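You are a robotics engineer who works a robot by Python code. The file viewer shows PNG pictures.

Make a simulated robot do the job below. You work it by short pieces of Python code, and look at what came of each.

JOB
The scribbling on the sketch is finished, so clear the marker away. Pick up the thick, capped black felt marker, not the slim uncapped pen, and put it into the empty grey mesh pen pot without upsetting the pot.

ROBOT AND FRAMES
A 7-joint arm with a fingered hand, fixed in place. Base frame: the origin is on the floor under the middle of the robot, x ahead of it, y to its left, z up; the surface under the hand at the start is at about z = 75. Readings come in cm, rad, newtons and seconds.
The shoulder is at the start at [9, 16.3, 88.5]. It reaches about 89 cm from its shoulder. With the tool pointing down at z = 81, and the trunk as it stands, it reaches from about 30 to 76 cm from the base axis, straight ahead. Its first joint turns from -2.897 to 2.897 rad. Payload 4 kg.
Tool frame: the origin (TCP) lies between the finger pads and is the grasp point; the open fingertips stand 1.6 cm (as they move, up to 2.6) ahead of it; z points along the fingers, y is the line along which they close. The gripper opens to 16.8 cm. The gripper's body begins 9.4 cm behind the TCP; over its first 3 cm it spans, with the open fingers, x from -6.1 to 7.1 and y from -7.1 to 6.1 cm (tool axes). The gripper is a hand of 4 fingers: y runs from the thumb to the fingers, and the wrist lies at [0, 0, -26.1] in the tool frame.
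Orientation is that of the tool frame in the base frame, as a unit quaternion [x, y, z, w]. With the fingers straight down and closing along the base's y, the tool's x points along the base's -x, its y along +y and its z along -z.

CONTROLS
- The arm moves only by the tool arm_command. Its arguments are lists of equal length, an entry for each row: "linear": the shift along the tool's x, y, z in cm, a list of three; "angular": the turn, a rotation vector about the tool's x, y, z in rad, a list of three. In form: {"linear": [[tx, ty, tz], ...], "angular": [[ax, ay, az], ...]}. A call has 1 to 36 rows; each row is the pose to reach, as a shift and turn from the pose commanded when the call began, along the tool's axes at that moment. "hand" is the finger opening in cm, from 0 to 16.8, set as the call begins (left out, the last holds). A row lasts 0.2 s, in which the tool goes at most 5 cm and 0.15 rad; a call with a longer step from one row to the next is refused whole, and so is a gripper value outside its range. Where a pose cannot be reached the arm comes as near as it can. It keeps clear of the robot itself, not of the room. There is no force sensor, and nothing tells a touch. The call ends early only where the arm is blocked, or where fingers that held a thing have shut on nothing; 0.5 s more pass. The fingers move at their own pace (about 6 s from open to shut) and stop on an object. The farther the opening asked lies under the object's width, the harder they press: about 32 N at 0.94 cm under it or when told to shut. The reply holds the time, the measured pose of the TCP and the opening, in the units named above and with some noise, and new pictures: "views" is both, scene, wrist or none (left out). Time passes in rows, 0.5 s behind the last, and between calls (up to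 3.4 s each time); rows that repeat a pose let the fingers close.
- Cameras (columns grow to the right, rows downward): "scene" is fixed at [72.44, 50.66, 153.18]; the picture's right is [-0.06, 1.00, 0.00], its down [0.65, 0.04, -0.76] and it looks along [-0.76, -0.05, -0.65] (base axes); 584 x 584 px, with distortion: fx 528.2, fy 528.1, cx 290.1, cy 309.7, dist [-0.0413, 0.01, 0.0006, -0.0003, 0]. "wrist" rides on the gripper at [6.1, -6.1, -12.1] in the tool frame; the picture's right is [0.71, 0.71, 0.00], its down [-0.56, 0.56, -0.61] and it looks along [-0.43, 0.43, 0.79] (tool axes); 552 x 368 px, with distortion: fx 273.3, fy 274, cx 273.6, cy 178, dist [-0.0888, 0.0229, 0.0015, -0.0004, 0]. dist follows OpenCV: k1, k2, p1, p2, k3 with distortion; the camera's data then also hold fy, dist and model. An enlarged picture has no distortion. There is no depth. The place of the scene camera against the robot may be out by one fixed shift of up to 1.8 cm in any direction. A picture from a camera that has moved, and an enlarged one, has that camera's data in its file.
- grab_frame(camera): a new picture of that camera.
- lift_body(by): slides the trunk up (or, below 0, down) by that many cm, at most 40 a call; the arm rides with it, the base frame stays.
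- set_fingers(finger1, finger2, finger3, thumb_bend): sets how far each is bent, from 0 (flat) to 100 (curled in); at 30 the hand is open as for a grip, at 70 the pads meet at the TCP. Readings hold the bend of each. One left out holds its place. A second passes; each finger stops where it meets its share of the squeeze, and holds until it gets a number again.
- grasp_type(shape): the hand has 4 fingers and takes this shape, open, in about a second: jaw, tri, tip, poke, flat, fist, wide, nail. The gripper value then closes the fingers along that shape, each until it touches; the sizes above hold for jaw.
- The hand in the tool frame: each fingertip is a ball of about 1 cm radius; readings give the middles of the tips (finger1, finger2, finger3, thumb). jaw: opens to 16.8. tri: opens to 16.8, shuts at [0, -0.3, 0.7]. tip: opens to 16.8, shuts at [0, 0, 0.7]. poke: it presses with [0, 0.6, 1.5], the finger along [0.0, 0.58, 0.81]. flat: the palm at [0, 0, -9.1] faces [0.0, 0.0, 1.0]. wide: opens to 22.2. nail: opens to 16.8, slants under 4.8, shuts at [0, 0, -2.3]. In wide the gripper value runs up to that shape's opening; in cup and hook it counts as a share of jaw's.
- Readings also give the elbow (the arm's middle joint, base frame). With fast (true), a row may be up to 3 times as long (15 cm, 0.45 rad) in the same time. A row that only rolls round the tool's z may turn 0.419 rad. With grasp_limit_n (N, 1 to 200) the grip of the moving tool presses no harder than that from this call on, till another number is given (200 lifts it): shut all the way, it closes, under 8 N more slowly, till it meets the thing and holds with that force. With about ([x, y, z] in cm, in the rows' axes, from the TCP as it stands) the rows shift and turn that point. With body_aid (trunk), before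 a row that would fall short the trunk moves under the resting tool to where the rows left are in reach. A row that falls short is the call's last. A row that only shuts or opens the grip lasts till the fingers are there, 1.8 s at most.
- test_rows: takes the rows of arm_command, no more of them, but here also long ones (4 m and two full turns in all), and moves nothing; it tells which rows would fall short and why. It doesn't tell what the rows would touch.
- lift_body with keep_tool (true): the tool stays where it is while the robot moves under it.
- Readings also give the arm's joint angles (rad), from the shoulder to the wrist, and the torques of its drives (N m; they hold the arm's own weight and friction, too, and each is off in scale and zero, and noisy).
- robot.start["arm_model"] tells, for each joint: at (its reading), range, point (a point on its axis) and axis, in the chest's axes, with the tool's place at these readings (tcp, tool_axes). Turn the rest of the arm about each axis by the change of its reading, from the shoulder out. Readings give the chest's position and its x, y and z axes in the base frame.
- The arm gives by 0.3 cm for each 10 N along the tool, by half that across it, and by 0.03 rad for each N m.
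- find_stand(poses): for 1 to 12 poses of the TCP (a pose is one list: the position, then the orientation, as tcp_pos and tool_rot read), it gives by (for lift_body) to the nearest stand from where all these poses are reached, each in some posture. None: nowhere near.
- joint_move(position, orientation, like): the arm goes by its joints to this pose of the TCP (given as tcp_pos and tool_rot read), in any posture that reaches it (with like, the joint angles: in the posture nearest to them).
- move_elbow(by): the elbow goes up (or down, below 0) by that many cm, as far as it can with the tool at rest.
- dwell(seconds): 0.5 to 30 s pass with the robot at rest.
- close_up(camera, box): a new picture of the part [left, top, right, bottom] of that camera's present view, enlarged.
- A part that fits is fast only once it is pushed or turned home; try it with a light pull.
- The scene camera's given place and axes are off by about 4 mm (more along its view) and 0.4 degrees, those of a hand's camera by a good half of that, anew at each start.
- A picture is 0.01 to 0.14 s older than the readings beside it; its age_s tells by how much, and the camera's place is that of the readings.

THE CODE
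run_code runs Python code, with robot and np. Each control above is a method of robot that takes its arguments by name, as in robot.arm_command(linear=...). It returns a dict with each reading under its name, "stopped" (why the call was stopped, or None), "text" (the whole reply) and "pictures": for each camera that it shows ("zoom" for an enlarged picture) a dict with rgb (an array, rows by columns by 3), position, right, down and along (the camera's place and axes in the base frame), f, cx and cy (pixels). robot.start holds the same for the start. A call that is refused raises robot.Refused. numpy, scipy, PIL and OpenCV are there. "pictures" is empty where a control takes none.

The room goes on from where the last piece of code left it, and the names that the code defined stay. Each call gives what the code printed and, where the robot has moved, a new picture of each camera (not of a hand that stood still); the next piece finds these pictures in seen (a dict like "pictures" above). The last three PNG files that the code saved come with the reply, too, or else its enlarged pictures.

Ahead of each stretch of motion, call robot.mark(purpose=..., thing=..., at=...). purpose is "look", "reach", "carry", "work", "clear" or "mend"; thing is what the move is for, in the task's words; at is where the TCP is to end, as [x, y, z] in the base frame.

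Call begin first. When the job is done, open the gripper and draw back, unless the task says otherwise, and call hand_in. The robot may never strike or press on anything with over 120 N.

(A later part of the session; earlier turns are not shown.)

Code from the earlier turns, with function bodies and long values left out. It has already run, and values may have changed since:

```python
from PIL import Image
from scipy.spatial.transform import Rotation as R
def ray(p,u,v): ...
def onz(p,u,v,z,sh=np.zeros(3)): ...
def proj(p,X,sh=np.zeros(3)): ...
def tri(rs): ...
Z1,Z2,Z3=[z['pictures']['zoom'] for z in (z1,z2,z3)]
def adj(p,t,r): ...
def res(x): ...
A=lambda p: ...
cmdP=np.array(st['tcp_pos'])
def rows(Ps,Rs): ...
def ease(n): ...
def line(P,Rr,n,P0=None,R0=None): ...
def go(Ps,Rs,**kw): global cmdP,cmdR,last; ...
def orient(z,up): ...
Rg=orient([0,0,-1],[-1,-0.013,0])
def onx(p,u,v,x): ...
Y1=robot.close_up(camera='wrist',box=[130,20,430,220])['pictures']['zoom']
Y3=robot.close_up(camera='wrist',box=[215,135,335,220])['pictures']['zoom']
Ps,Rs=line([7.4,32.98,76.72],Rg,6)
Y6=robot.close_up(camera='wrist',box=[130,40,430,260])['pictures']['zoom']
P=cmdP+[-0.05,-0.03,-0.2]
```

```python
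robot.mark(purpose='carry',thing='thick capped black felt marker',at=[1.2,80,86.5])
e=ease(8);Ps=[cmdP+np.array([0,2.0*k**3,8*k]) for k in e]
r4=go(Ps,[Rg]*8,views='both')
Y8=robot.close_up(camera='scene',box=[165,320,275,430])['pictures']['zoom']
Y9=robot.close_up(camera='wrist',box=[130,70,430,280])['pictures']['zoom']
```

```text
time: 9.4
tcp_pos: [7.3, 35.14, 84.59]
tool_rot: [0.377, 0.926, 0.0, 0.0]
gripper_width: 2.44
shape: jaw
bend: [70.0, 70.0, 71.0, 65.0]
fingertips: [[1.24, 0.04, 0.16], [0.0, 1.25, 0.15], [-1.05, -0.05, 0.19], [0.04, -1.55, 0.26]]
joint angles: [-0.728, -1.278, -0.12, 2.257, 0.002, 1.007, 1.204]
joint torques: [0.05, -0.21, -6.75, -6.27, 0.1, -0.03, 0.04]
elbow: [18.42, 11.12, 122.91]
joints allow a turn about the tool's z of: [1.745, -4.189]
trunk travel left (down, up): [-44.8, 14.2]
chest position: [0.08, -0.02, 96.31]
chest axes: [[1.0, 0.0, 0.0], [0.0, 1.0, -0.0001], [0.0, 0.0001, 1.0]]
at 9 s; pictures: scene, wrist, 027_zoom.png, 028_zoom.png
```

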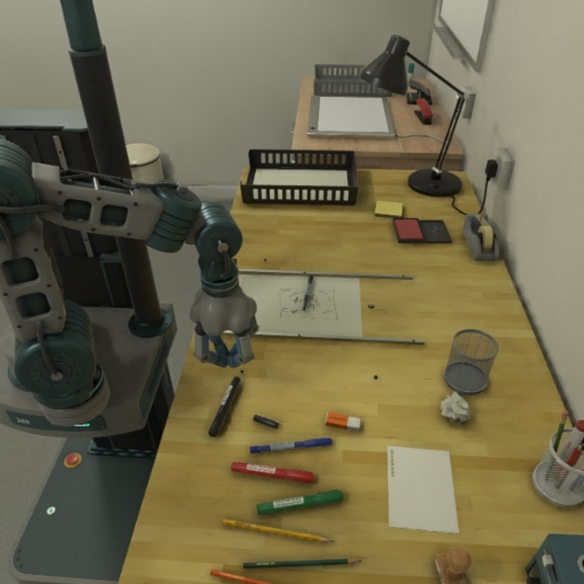

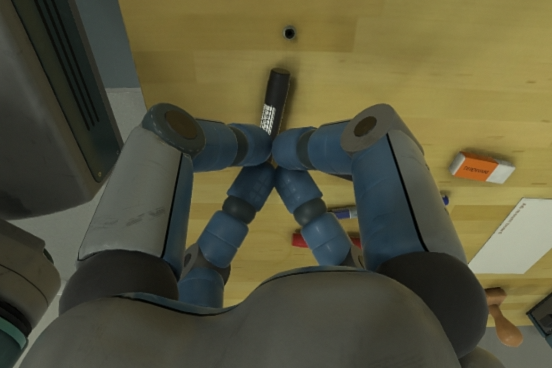

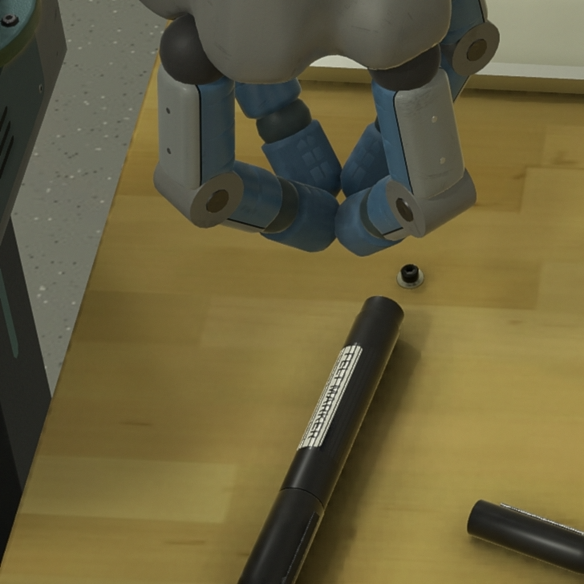

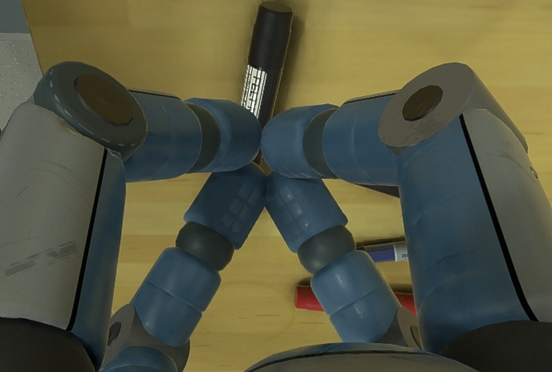

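```python
robot.mark(purpose='mend',thing='thick capped black felt marker',at=[7.9,34.8,76.8])
r5=robot.set_fingers(finger1=32,finger2=55,finger3=100,thumb_bend=55)
print(r5['text'])
Y10=robot.close_up(camera='scene',box=[160,315,290,445])['pictures']['zoom']
Y11=robot.close_up(camera='wrist',box=[130,20,430,240])['pictures']['zoom']
```

```text
time: 10.8
tcp_pos: [7.29, 35.14, 84.58]
tool_rot: [0.377, 0.926, 0.0, 0.0]
gripper_width: 3.16
shape: fingers
bend: [58.0, 64.0, 76.0, 58.0]
fingertips: [[3.33, 0.05, 1.08], [0.0, 2.25, 0.58], [0.15, -0.05, -0.43], [0.01, -3.23, 0.66]]
joint angles: [-0.728, -1.278, -0.12, 2.257, 0.002, 1.007, 1.206]
joint torques: [0.53, 0.15, -6.53, -6.57, -0.01, -0.07, -0.01]
elbow: [18.42, 11.12, 122.91]
trunk travel left (down, up): [-44.8, 14.2]
chest position: [0.08, -0.01, 96.31]
chest axes: [[1.0, 0.0, 0.0], [0.0, 1.0, -0.0002], [0.0, 0.0002, 1.0]]
at 11 s; pictures: scene, wrist, 031_zoom.png, 032_zoom.png
```

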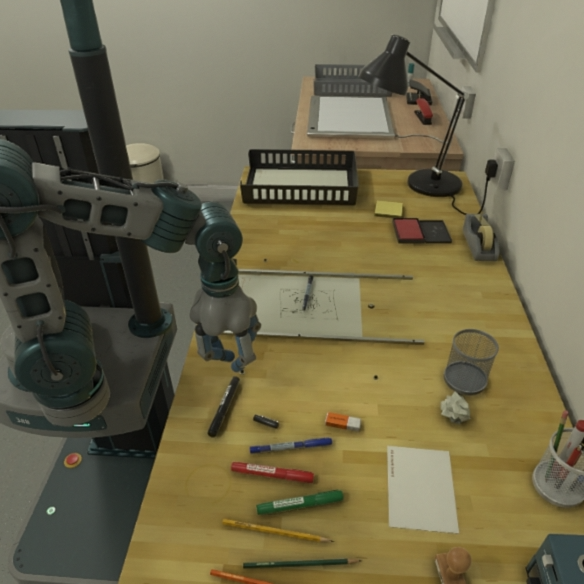

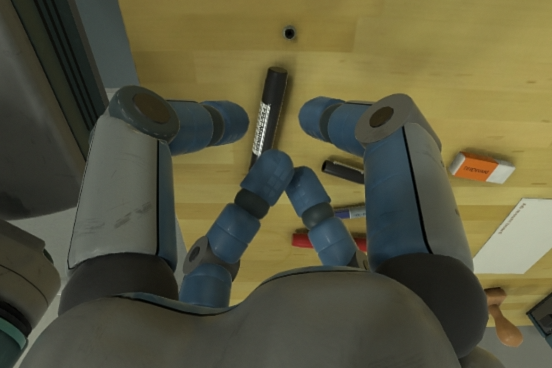

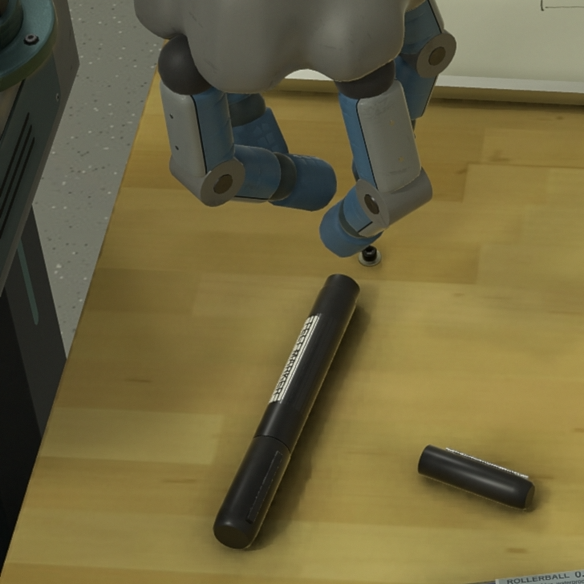

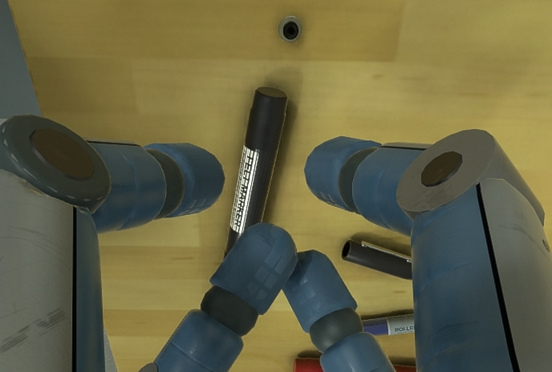

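```python
g=robot.close_up(camera='scene',box=[160,315,290,445]);Y10=g['pictures']['zoom'];print(g['text'])
Y11=robot.close_up(camera='wrist',box=[130,20,430,240])['pictures']['zoom']
```

```text
4.47 times; it has an f, cx and cy of its own
at 11 s; pictures: 034_zoom.png, 035_zoom.png
```

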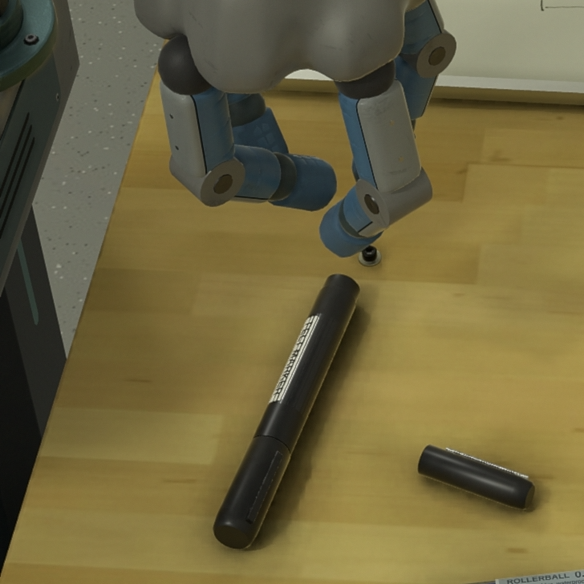

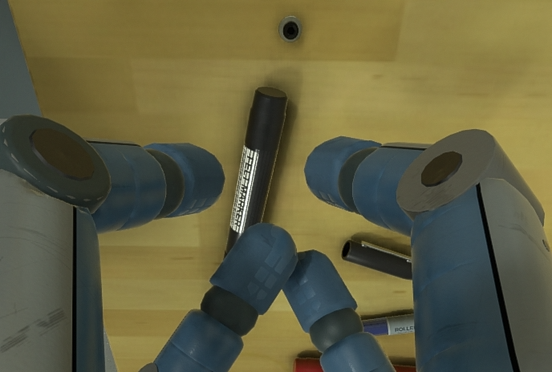

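```python
T1=onz(Y11,271,92,76.0);T2=onz(A(Y10),343,286,76.0);C2=onz(A(Y10),232,534,76.05)
print(T1,T2,C2, 'earlier in scene:',onz(A(Z1),260,95,76.0),onz(A(Z1),193,428,76.05))
M1=onz(Y11,249,215,76.0);print(M1)
d=C2-T2;d[2]=0;d/=np.linalg.norm(d);print(d,(M1-T1)/np.linalg.norm(M1-T1))
G=T1+d*3.6
Rg2=R.from_matrix(np.c_[-d,np.cross([0,0,-1],-d),[0,0,-1]])
off=np.array([-0.05,0.17,0.07])
print(G)
robot.mark(purpose='mend',thing='thick capped black felt marker',at=[float(G[0]),float(G[1]),76.8])
Ps,Rs=line(np.array([G[0],G[1],82])-off,Rg2,8)
r6=go(Ps,Rs,views='both')
```

```text
[ 4.558 35.3   76.   ] [ 4.665 35.462 76.   ] [17.788 33.017 76.05 ] earlier in scene: [ 4.15  33.073 76.   ] [17.629 33.235 76.05 ]
[10.997 34.252 76.   ]
[ 0.983 -0.183  0.   ] [ 0.987 -0.161  0.   ]
[ 8.098 34.641 76.   ]
time: 13.0
tcp_pos: [8.12, 34.66, 81.97]
tool_rot: [0.092, 0.996, -0.001, 0.002]
gripper_width: 6.51
shape: fingers
bend: [41.0, 55.0, 88.0, 55.0]
fingertips: [[6.84, 0.01, 1.23], [0.01, 4.03, 0.73], [2.15, 0.01, -2.54], [0.04, -4.14, 0.68]]
joint angles: [-0.677, -1.316, -0.066, 2.302, 0.002, 0.908, 0.607]
joint torques: [0.87, 0.04, -7.22, -6.07, 0.03, -0.14, 0.04]
elbow: [18.19, 12.36, 122.72]
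joints allow a turn about the tool's z of: [2.443, -3.491]
trunk travel left (down, up): [-44.8, 14.2]
chest position: [0.08, -0.01, 96.31]
chest axes: [[1.0, 0.0, 0.0], [0.0, 1.0, -0.0002], [0.0, 0.0002, 1.0]]
at 13 s; pictures: scene, wrist
```

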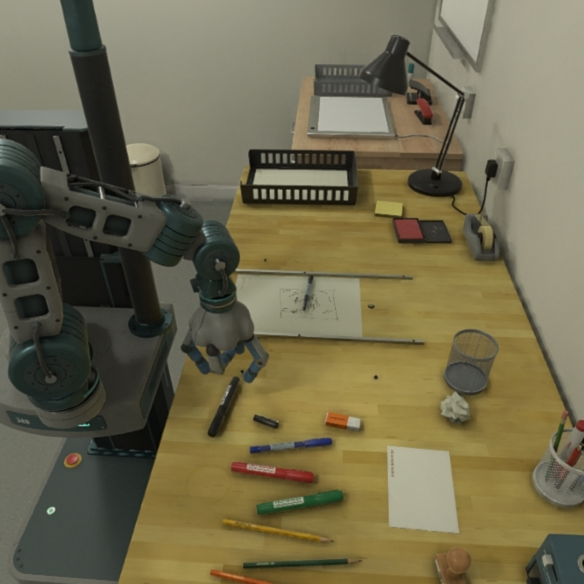

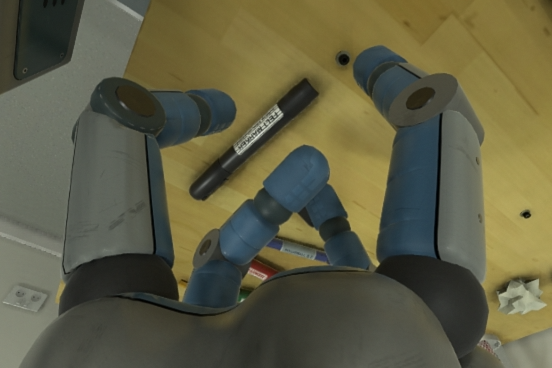

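```python
Y12=robot.close_up(camera='scene',box=[160,315,290,445])['pictures']['zoom']
Y13=robot.close_up(camera='wrist',box=[160,40,420,215])['pictures']['zoom']
```

```text
at 13 s; pictures: 038_zoom.png, 039_zoom.png
```

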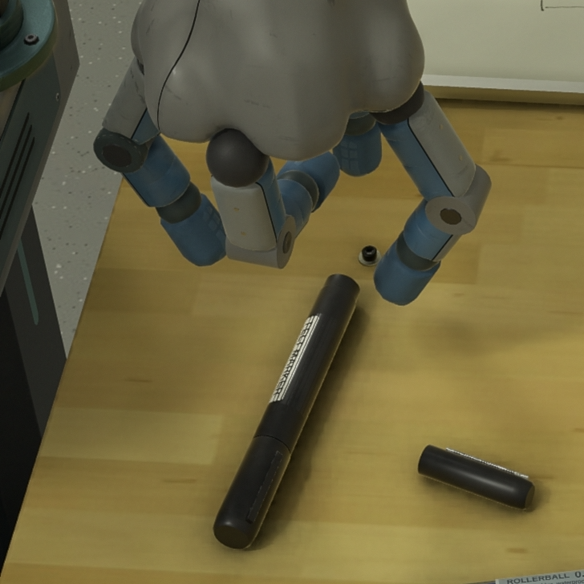

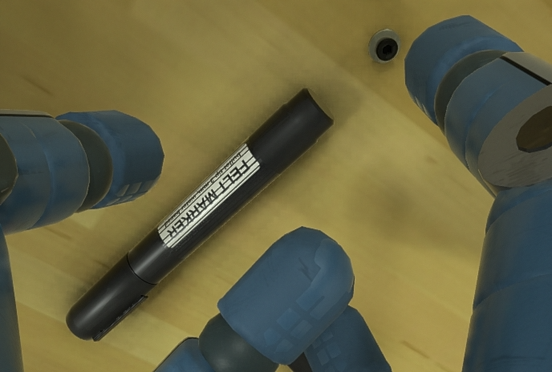

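```python
T=onz(Y13,318,107,76.0);C=onz(Y13,80,326,76.05);print(T,C)
d=C-T;d[2]=0;d/=np.linalg.norm(d);print(d)
G=(T+T1)/2+d*3.4;print(G)
Rg2=R.from_matrix(np.c_[-d,np.cross([0,0,-1],-d),[0,0,-1]])*R.from_rotvec([0,np.radians(3),0])
print('finger1 rel',Rg2.apply([8.9,0,0.85]))
off=np.array([-0.04,0.17,0.05])
assert Rg2.apply([8.9,0,0.85])[2]>-0.6
robot.mark(purpose='mend',thing='thick capped black felt marker',at=[float(G[0]),float(G[1]),76.8])
Ps,Rs=line(np.array([G[0],G[1],76.75])-off,Rg2,8)
r7=go(Ps,Rs,views='both',grasp_limit_n=6)
Y12=robot.close_up(camera='scene',box=[160,325,290,455])['pictures']['zoom']
Y14=robot.close_up(camera='wrist',box=[140,40,440,260])['pictures']['zoom']
```

```text
[ 4.567 35.429 76.   ] [17.693 32.983 76.05 ]
[ 0.983 -0.183  0.   ]
[ 7.905 34.742 76.   ]
finger1 rel [-8.781  1.636 -0.383]
time: 15.3
tcp_pos: [8.0, 34.72, 76.82]
tool_rot: [0.093, 0.995, 0.002, -0.025]
gripper_width: 8.31
shape: fingers
bend: [32.0, 55.0, 93.0, 55.0]
fingertips: [[8.96, -0.04, 0.67], [0.01, 4.03, 0.73], [2.42, -0.02, -3.35], [0.06, -4.05, 0.7]]
joint angles: [-0.651, -1.292, 0.061, 2.381, -0.054, 0.674, 0.597]
joint torques: [0.07, 0.18, -6.28, -4.78, -0.35, -0.28, -0.02]
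elbow: [17.42, 15.03, 122.55]
joints allow a turn about the tool's z of: [2.443, -3.491]
trunk travel left (down, up): [-44.8, 14.2]
chest position: [0.07, -0.03, 96.31]
chest axes: [[1.0, -0.0001, 0.0001], [0.0001, 1.0, 0.0], [-0.0001, 0.0, 1.0]]
at 15 s; pictures: scene, wrist, 041_zoom.png, 042_zoom.png
```

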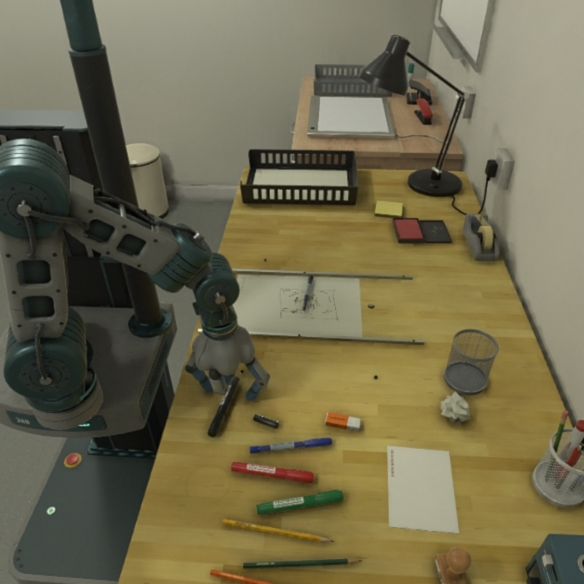

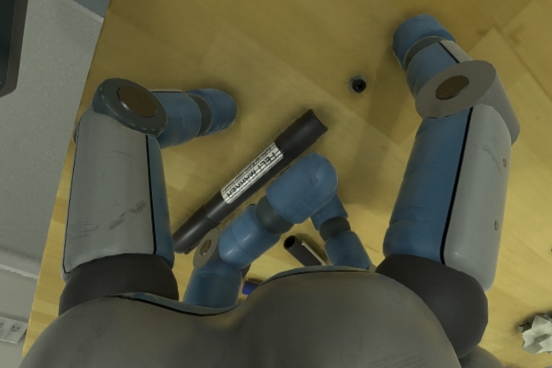

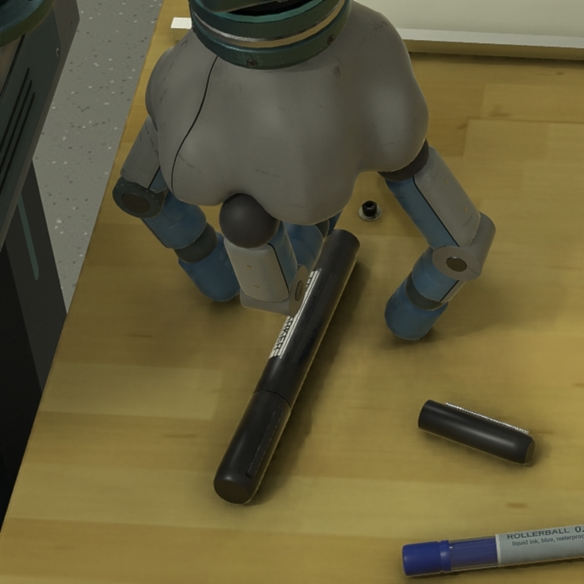

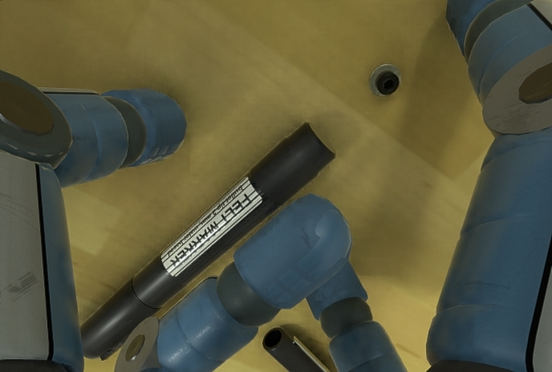

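```python
robot.mark(purpose='mend',thing='thick capped black felt marker',at=[8.0,34.72,76.8])
r8=robot.set_fingers(finger2=70,thumb_bend=70);print(r8['text'])
r8=robot.dwell(seconds=1.0);print(r8['text'])
Y12=robot.close_up(camera='scene',box=[170,340,280,450])['pictures']['zoom']
Y15=robot.close_up(camera='wrist',box=[140,60,400,260])['pictures']['zoom']
```

```text
time: 16.3
tcp_pos: [7.84, 34.58, 76.83]
tool_rot: [0.092, 0.995, -0.001, -0.026]
gripper_width: 8.23
shape: fingers
bend: [32.0, 56.0, 95.0, 57.0]
fingertips: [[8.96, -0.04, 0.67], [-0.05, 4.03, 0.71], [2.39, 0.0, -4.0], [-0.02, -3.99, 0.84]]
joint angles: [-0.649, -1.288, 0.061, 2.377, -0.063, 0.681, 0.593]
joint torques: [0.11, -0.03, -6.34, -4.71, -0.08, -0.67, 0.02]
elbow: [17.37, 14.92, 122.29]
trunk travel left (down, up): [-44.8, 14.2]
chest position: [0.08, -0.05, 96.31]
chest axes: [[1.0, 0.0, 0.0], [0.0, 1.0, 0.0002], [0.0, -0.0002, 1.0]]
time: 17.3
tcp_pos: [7.84, 34.58, 76.83]
tool_rot: [0.092, 0.995, -0.001, -0.026]
gripper_width: 8.23
shape: fingers
bend: [32.0, 56.0, 95.0, 57.0]
fingertips: [[8.96, -0.04, 0.67], [-0.05, 4.03, 0.71], [2.39, 0.0, -4.0], [-0.02, -3.99, 0.84]]
joint angles: [-0.649, -1.288, 0.061, 2.377, -0.063, 0.681, 0.593]
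joint torques: [0.11, 0.08, -6.3, -4.82, -0.13, -0.63, 0.02]
elbow: [17.37, 14.92, 122.29]
trunk travel left (down, up): [-44.8, 14.2]
chest position: [0.08, -0.05, 96.31]
chest axes: [[1.0, 0.0, 0.0], [0.0, 1.0, 0.0002], [0.0, -0.0002, 1.0]]
at 17 s; pictures: scene, wrist, 046_zoom.png, 047_zoom.png
```

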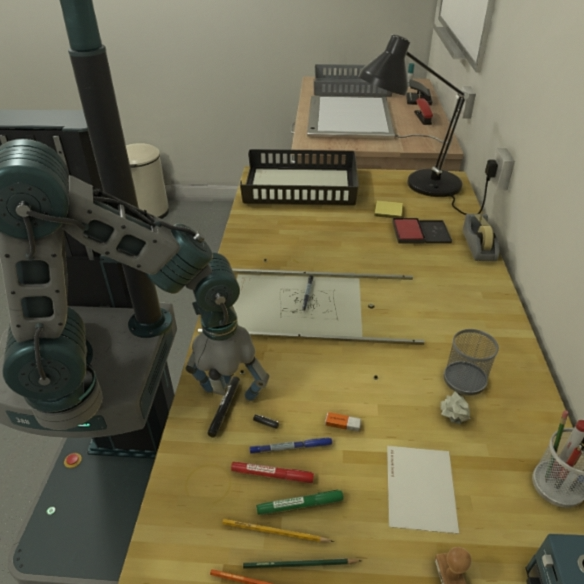

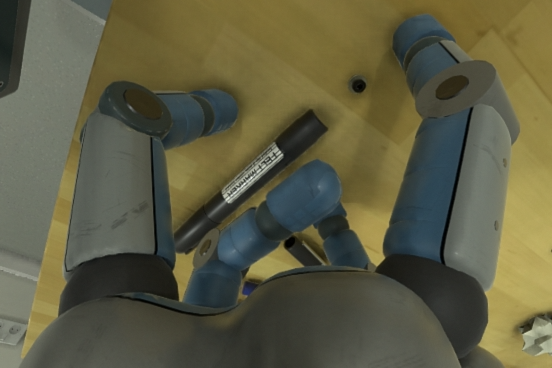

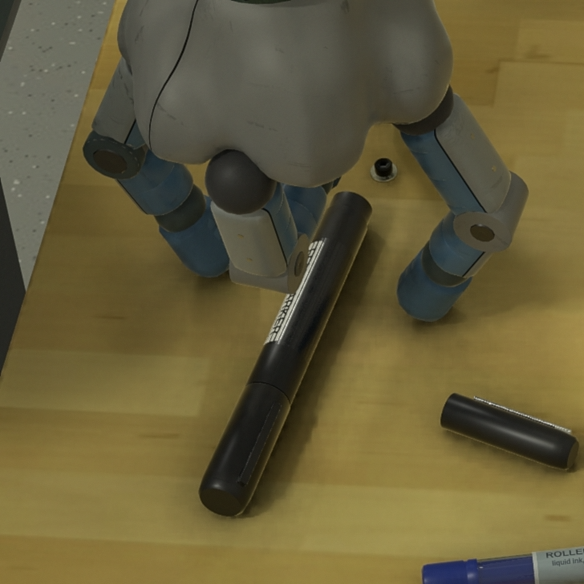

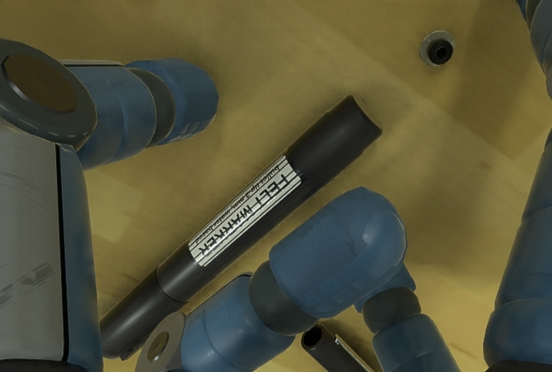

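```python
robot.mark(purpose='mend',thing='thick capped black felt marker',at=[7.9,34.74,76.9])
P=cmdP+[0,0,0.14]
r9=go([P]*5,[Rg2]*5,views='both',grasp_limit_n=8)
Y12=robot.close_up(camera='scene',box=[170,340,280,450])['pictures']['zoom']
Y15=robot.close_up(camera='wrist',box=[140,60,400,260])['pictures']['zoom']
```

```text
time: 18.4
tcp_pos: [7.83, 34.57, 76.85]
tool_rot: [0.093, 0.995, 0.001, -0.026]
gripper_width: 8.25
shape: fingers
bend: [32.0, 56.0, 96.0, 57.0]
fingertips: [[8.96, -0.04, 0.67], [0.01, 3.81, 0.63], [2.4, 0.03, -4.29], [0.06, -3.93, 0.8]]
joint angles: [-0.649, -1.29, 0.058, 2.379, -0.061, 0.679, 0.595]
joint torques: [0.26, -0.02, -6.84, -4.84, -0.12, -0.33, 0.01]
elbow: [17.55, 14.78, 122.44]
joints allow a turn about the tool's z of: [2.443, -3.491]
trunk travel left (down, up): [-44.8, 14.2]
chest position: [0.08, -0.03, 96.31]
chest axes: [[1.0, 0.0, 0.0], [0.0, 1.0, 0.0], [0.0, 0.0, 1.0]]
at 18 s; pictures: scene, wrist, 050_zoom.png, 051_zoom.png
```

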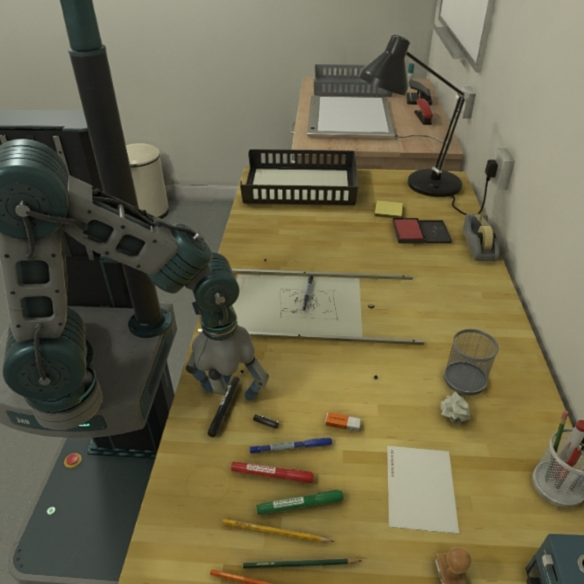

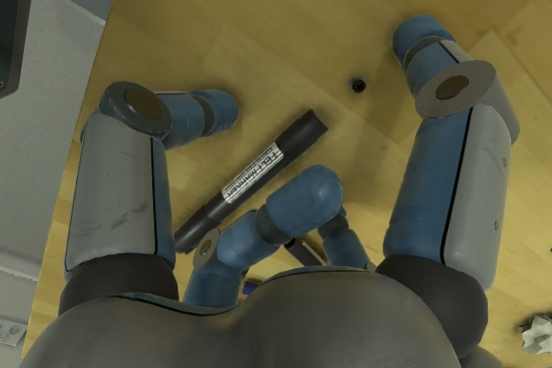

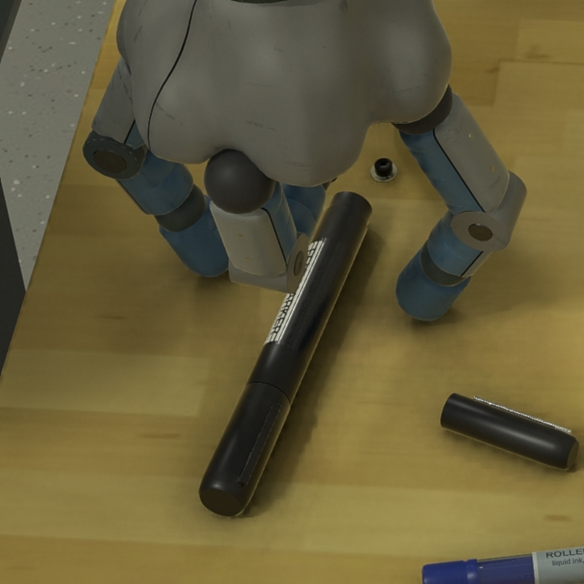

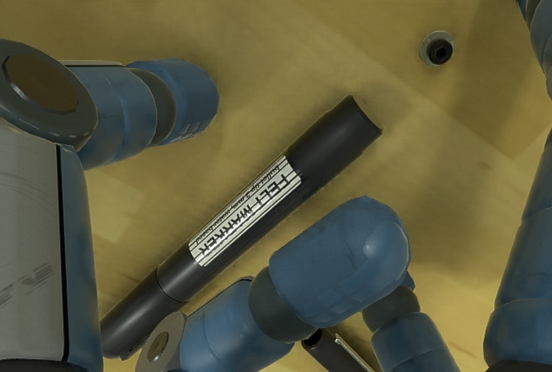

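```python
P=cmdP+[0,0,0.15]
r9=go([P]*4,[Rg2]*4,views='both')
print(cmdP)
Y12=robot.close_up(camera='scene',box=[170,340,280,450])['pictures']['zoom']
Y15=robot.close_up(camera='wrist',box=[140,60,400,260])['pictures']['zoom']
```

```text
time: 19.7
tcp_pos: [7.92, 34.52, 77.04]
tool_rot: [0.094, 0.995, 0.002, -0.027]
gripper_width: 8.24
shape: fingers
bend: [32.0, 56.0, 98.0, 57.0]
fingertips: [[8.96, -0.04, 0.67], [0.01, 3.81, 0.63], [2.43, 0.0, -4.85], [0.06, -3.93, 0.8]]
joint angles: [-0.651, -1.293, 0.054, 2.381, -0.059, 0.681, 0.6]
joint torques: [0.6, 0.26, -7.54, -5.59, -0.13, -0.11, -0.02]
elbow: [17.63, 14.73, 122.66]
joints allow a turn about the tool's z of: [2.443, -3.491]
trunk travel left (down, up): [-44.8, 14.2]
chest position: [0.08, -0.01, 96.31]
chest axes: [[1.0, 0.0, 0.0], [0.0, 1.0, -0.0002], [0.0, 0.0002, 1.0]]
[ 7.945 34.572 76.99 ]
at 20 s; pictures: scene, wrist, 054_zoom.png, 055_zoom.png
```

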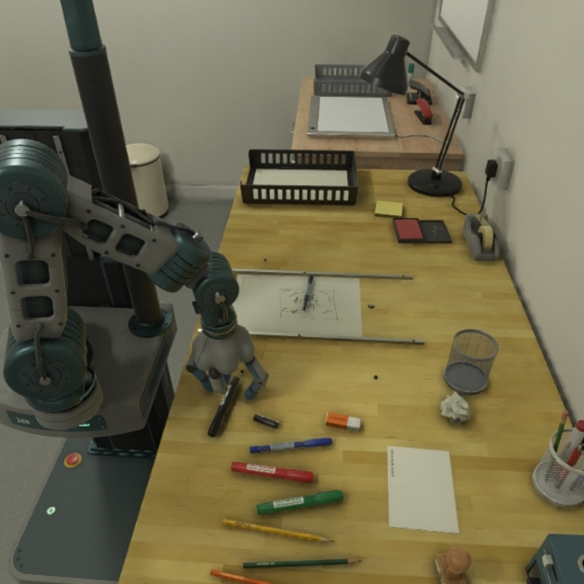

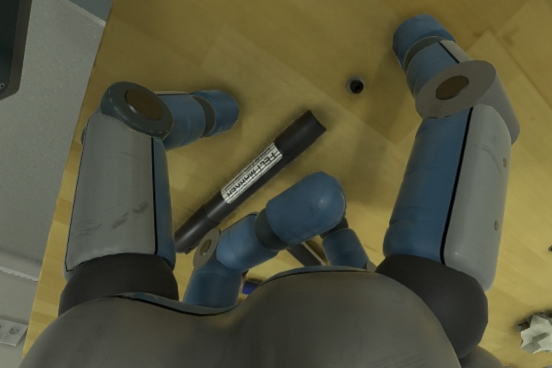

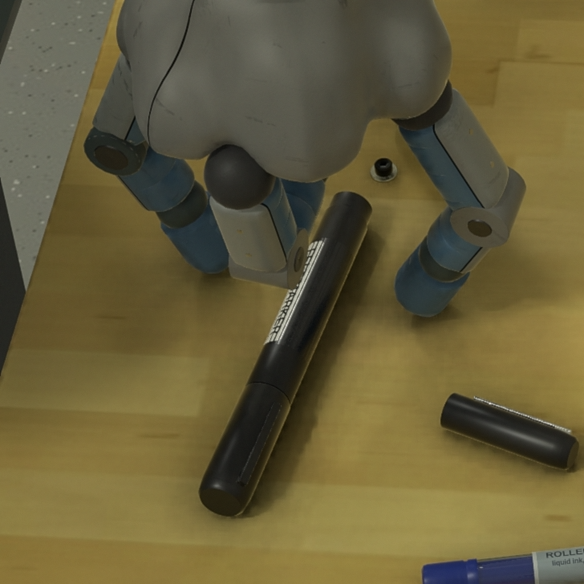

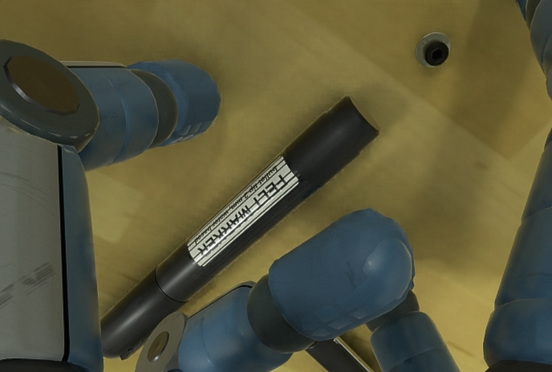

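```python
r10=robot.set_fingers(finger2=63,thumb_bend=63);print(r10['text'])
Y12=robot.close_up(camera='scene',box=[170,340,280,450])['pictures']['zoom']
Y15=robot.close_up(camera='wrist',box=[140,60,400,260])['pictures']['zoom']
```

```text
time: 21.1
tcp_pos: [7.93, 34.52, 77.03]
tool_rot: [0.094, 0.995, 0.002, -0.027]
gripper_width: 7.75
shape: fingers
bend: [32.0, 61.0, 100.0, 63.0]
fingertips: [[8.96, -0.04, 0.67], [-0.01, 2.9, 0.68], [2.34, -0.01, -5.18], [-0.04, -2.4, 0.66]]
joint angles: [-0.651, -1.293, 0.054, 2.381, -0.059, 0.681, 0.6]
joint torques: [0.37, 0.19, -7.67, -5.62, -0.13, -0.11, -0.02]
elbow: [17.63, 14.73, 122.66]
trunk travel left (down, up): [-44.8, 14.2]
chest position: [0.08, -0.01, 96.31]
chest axes: [[1.0, 0.0, 0.0], [0.0, 1.0, -0.0002], [0.0, 0.0002, 1.0]]
at 21 s; pictures: scene, wrist, 058_zoom.png, 059_zoom.png
```

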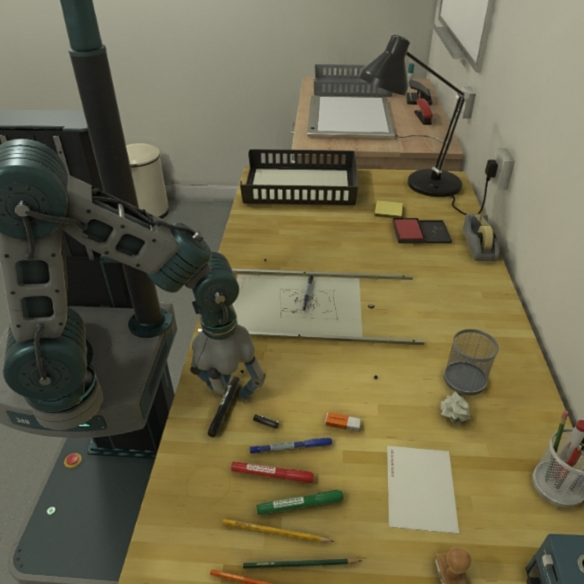

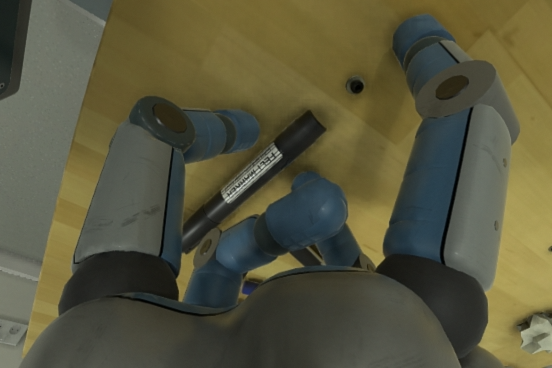

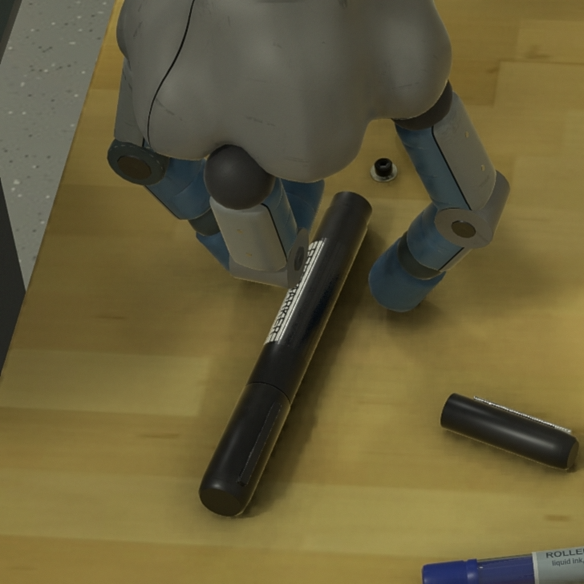

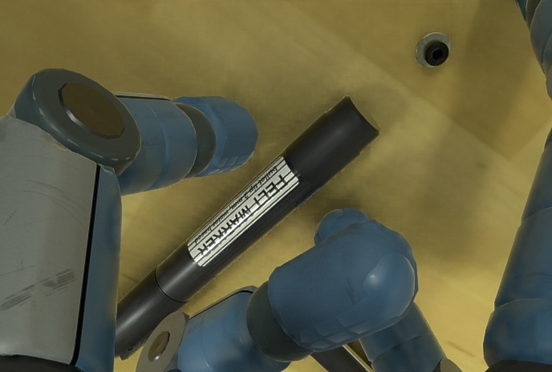

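```python
P=cmdP+[0.02,0.15,-0.12]
r11=go([P]*2,[Rg2]*2)
r11=robot.set_fingers(finger2=70,thumb_bend=70);print(r11['text'])
Y12=robot.close_up(camera='scene',box=[170,340,280,450])['pictures']['zoom']
Y15=robot.close_up(camera='wrist',box=[140,60,400,260])['pictures']['zoom']
```

```text
time: 21.7
tcp_pos: [7.88, 34.82, 76.77]
tool_rot: [0.094, 0.995, 0.001, -0.027]
gripper_width: 7.75
shape: fingers
bend: [32.0, 63.0, 100.0, 63.0]
fingertips: [[8.96, -0.04, 0.67], [-0.01, 2.56, 0.72], [2.34, -0.01, -5.18], [-0.04, -2.4, 0.66]]
joint angles: [-0.651, -1.286, 0.063, 2.374, -0.059, 0.677, 0.593]
joint torques: [0.81, 0.2, -8.1, -5.59, -0.16, -0.13, -0.01]
elbow: [17.22, 14.91, 122.44]
joints allow a turn about the tool's z of: [2.443, -3.491]
trunk travel left (down, up): [-44.8, 14.2]
chest position: [0.08, -0.01, 96.31]
chest axes: [[1.0, 0.0, 0.0], [0.0, 1.0, -0.0003], [0.0, 0.0003, 1.0]]
time: 22.9
tcp_pos: [7.88, 34.8, 76.78]
tool_rot: [0.094, 0.995, 0.002, -0.027]
gripper_width: 7.54
shape: fingers
bend: [32.0, 65.0, 100.0, 68.0]
fingertips: [[8.96, -0.04, 0.67], [-0.02, 1.94, 0.7], [2.34, -0.01, -5.18], [-0.02, -1.51, 0.71]]
joint angles: [-0.651, -1.286, 0.063, 2.374, -0.059, 0.677, 0.593]
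joint torques: [0.57, 0.24, -8.03, -5.59, -0.11, -0.05, -0.01]
elbow: [17.3, 14.93, 122.42]
trunk travel left (down, up): [-44.8, 14.2]
chest position: [0.08, -0.01, 96.31]
chest axes: [[1.0, 0.0, 0.0], [0.0, 1.0, -0.0002], [0.0, 0.0002, 1.0]]
at 23 s; pictures: scene, wrist, 063_zoom.png, 064_zoom.png
```

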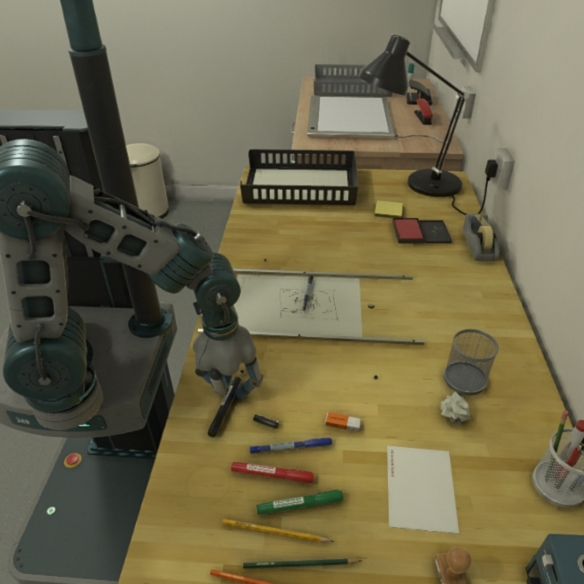

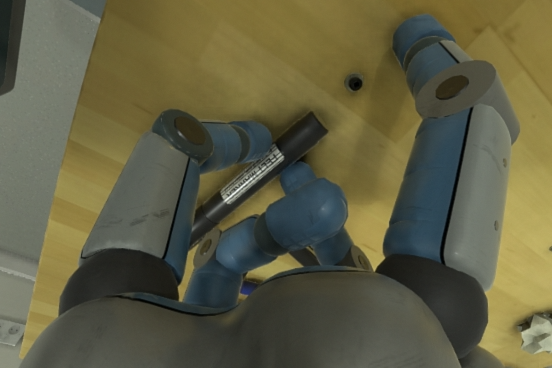

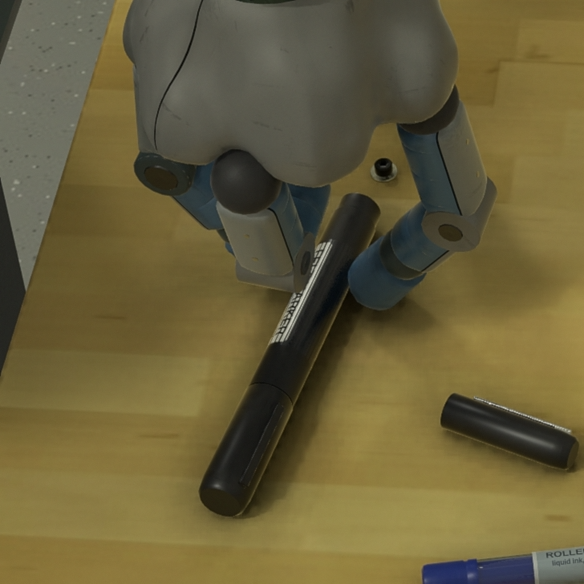

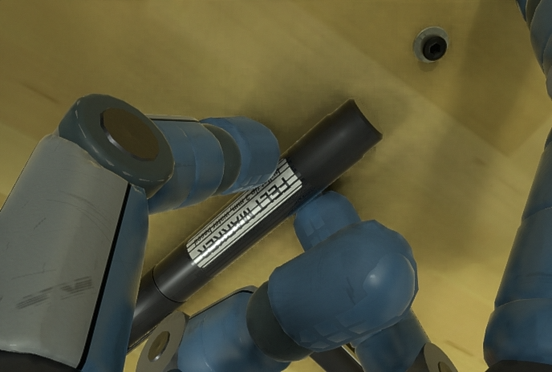

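```python
robot.mark(purpose='carry',thing='thick capped black felt marker',at=[1.2,79.8,86.2])
Ps=[cmdP+[0,0,h] for h in (0.05,0.2,0.6,1.2,1.9,2.6,3.0)]
r12=go(Ps,[Rg2]*len(Ps),views='both')
Y16=robot.close_up(camera='scene',box=[170,335,280,445])['pictures']['zoom']
Y17=robot.close_up(camera='wrist',box=[140,60,400,260])['pictures']['zoom']
```

```text
time: 24.7
tcp_pos: [8.02, 34.82, 79.88]
tool_rot: [0.094, 0.995, 0.002, -0.027]
gripper_width: 7.51
shape: fingers
bend: [32.0, 64.0, 100.0, 70.0]
fingertips: [[8.96, -0.04, 0.67], [0.02, 1.91, 0.86], [2.34, -0.01, -5.18], [-0.04, -1.19, 0.84]]
joint angles: [-0.648, -1.288, -0.017, 2.335, -0.066, 0.794, 0.602]
joint torques: [0.21, 0.34, -7.12, -6.3, -0.2, -0.02, 0.01]
elbow: [18.24, 13.23, 122.63]
joints allow a turn about the tool's z of: [2.443, -3.491]
trunk travel left (down, up): [-44.8, 14.2]
chest position: [0.08, -0.02, 96.31]
chest axes: [[1.0, 0.0, 0.0], [0.0, 1.0, -0.0001], [0.0, 0.0001, 1.0]]
at 25 s; pictures: scene, wrist, 067_zoom.png, 068_zoom.png
```

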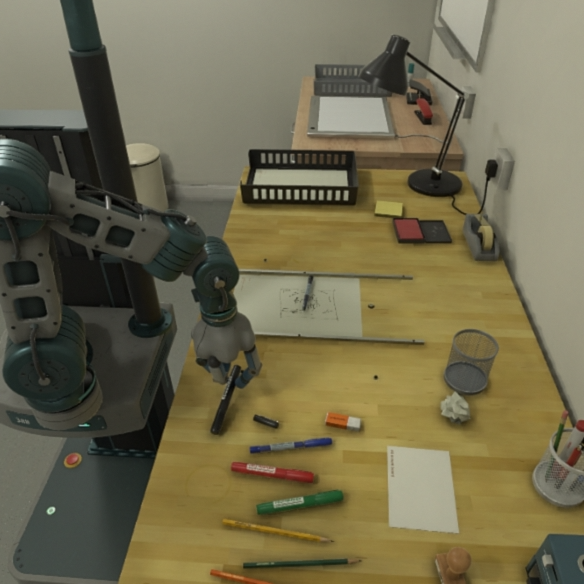

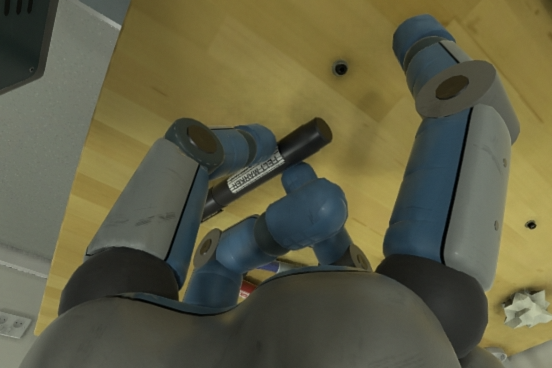

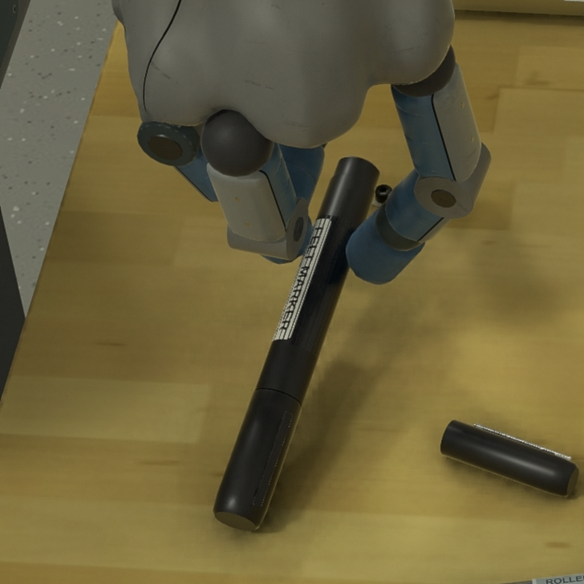

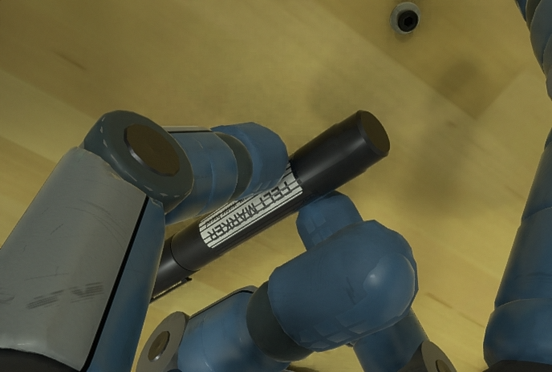

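```python
def up(Y,n,k=2): Image.fromarray(Y['rgb']).resize((Y['rgb'].shape[1]*k,Y['rgb'].shape[0]*k),Image.LANCZOS).point(lambda v:255*(v/255)**0.7).save(n)
Y18=robot.close_up(camera='scene',box=[185,350,275,440])['pictures']['zoom']
Y19=robot.close_up(camera='wrist',box=[185,110,350,230])['pictures']['zoom']
up(Y18,'a.png');up(Y19,'b.png')
tp=R.from_quat(r12['tool_rot']).apply(r12['fingertips'])+r12['tcp_pos']
print(tp,proj(A(Y18),tp)*2,proj(Y19,tp)*2)
```

```text
[[-0.812 36.463 79.696]
 [ 8.312 36.708 79.02 ]
 [ 5.999 35.201 85.179]
 [ 7.792 33.651 79.04 ]] [[765.664 -57.977]
 [700.702 425.459]
 [586.863  -3.745]
 [492.945 386.965]] [[1474.137 -424.424]
 [ 710.661  432.683]
 [ 839.256  666.084]
 [ 473.992  247.199]]
at 25 s; pictures: a.png, b.png
```

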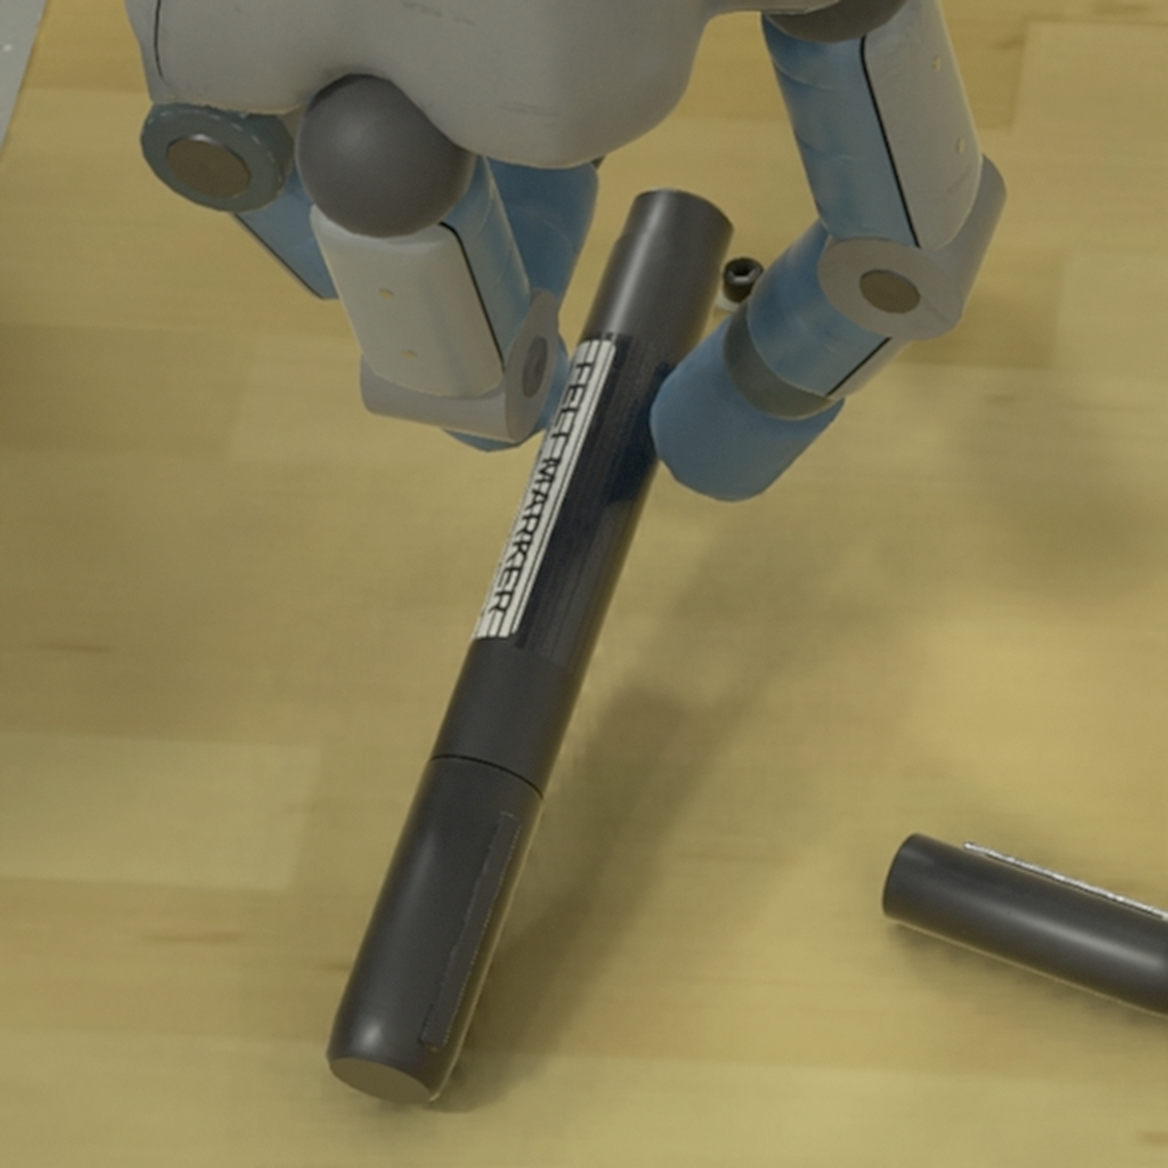

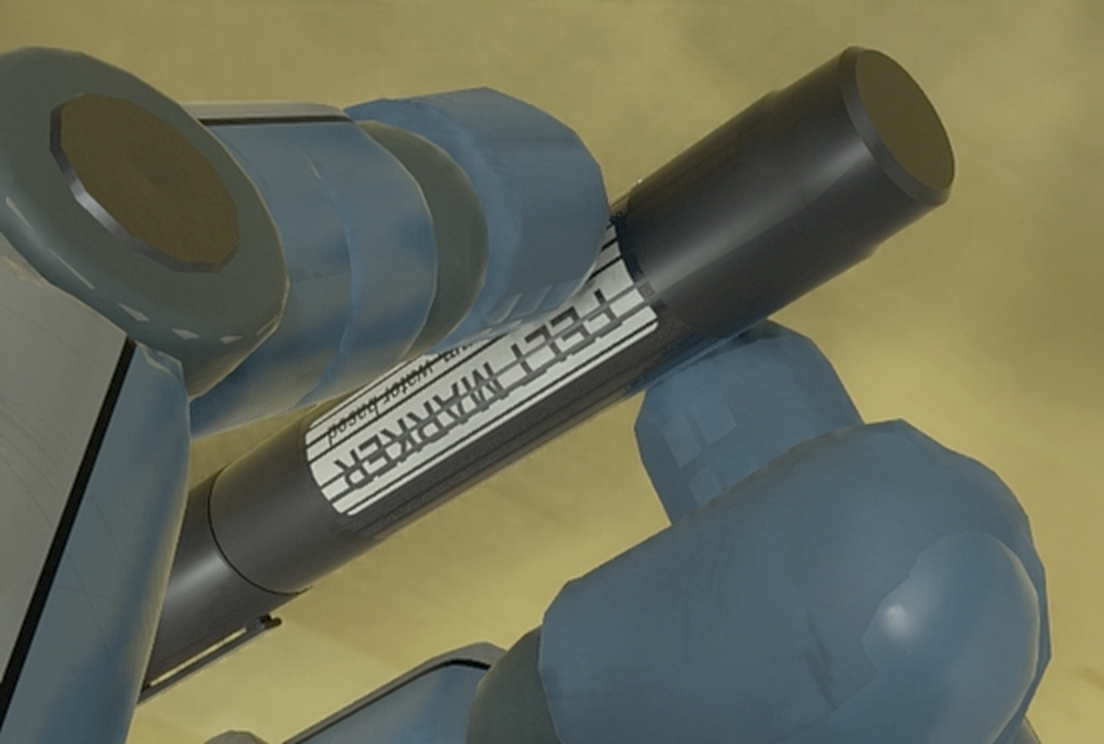

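```python
Tt,e1=tri([ray(Y19,902/2,122/2),ray(A(Y18),684/2,213/2)])
Jj,e2=tri([ray(Y19,263/2,531/2),ray(A(Y18),488/2,779/2)])
ax=(Jj-Tt)/np.linalg.norm(Jj-Tt);mid=(tp[1]+tp[3])/2
s_=(mid-Tt)@ax
print(Tt,e1,Jj,e2,ax,np.linalg.norm(Jj-Tt),np.degrees(np.arcsin(ax[2])))
print('grip at',s_,'axis-mid',Tt+s_*ax-mid,'cap end',Tt+13.7*ax)
for k in (1,3):
    v=tp[k]-Tt;v-=ax*(v@ax);print(v,np.linalg.norm(v))
print(tri([(Tt,ax),ray(A(Y18),380/2,1080/2)]))
```

```text
[ 4.609 35.95  79.419] [np.float64(0.01380309867649431), np.float64(0.013803098676512412)] [13.268 34.223 77.08 ] [np.float64(0.08161709883740853), np.float64(0.08161709883739475)] [ 0.948 -0.189 -0.256] 9.134602413284046 -14.8364642596648
grip at 3.5094569239046227 axis-mid [-0.116  0.107 -0.51 ] cap end [17.596 33.36  75.911]
[0.414 1.414 0.49 ] 1.5522513313647084
[-0.182 -1.628  0.53 ] 1.721783495867867
(array([17.491, 33.406, 75.932]), [np.float64(0.026431870602623017), np.float64(0.026431870602614864)])
at 25 s; pictures: none, as the robot has not moved
```

```python
robot.mark(purpose='mend',thing='thick capped black felt marker',at=[8.0,34.8,77.4])
Ps=[cmdP+[0,0,h] for h in (-1.0,-2.0,-2.45)]
r13=go(Ps,[Rg2]*len(Ps),views='both')
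Y18=robot.close_up(camera='scene',box=[185,350,275,440])['pictures']['zoom']
Y19=robot.close_up(camera='wrist',box=[185,100,350,220])['pictures']['zoom']
up(Y18,'a.png');up(Y19,'b.png')
tp=R.from_quat(r13['tool_rot']).apply(r13['fingertips'])+r13['tcp_pos']
print(tp)
```

```text
time: 25.6
tcp_pos: [7.88, 34.88, 77.36]
tool_rot: [0.094, 0.995, 0.001, -0.026]
gripper_width: 7.51
shape: fingers
bend: [32.0, 64.0, 100.0, 70.0]
fingertips: [[8.96, -0.04, 0.67], [0.02, 1.91, 0.86], [2.34, -0.01, -5.18], [-0.04, -1.19, 0.84]]
joint angles: [-0.653, -1.285, 0.049, 2.367, -0.061, 0.7, 0.595]
joint torques: [0.33, 0.31, -8.15, -5.36, -0.05, -0.2, -0.03]
elbow: [17.46, 14.59, 122.56]
joints allow a turn about the tool's z of: [2.443, -3.491]
trunk travel left (down, up): [-44.8, 14.2]
chest position: [0.08, -0.01, 96.31]
chest axes: [[1.0, 0.0, 0.0], [0.0, 1.0, -0.0002], [0.0, 0.0002, 1.0]]
[[-0.952 36.522 77.157]
 [ 8.174 36.766 76.497]
 [ 5.85  35.272 82.655]
 [ 7.653 33.709 76.523]]
at 26 s; pictures: scene, wrist, a.png, b.png
```

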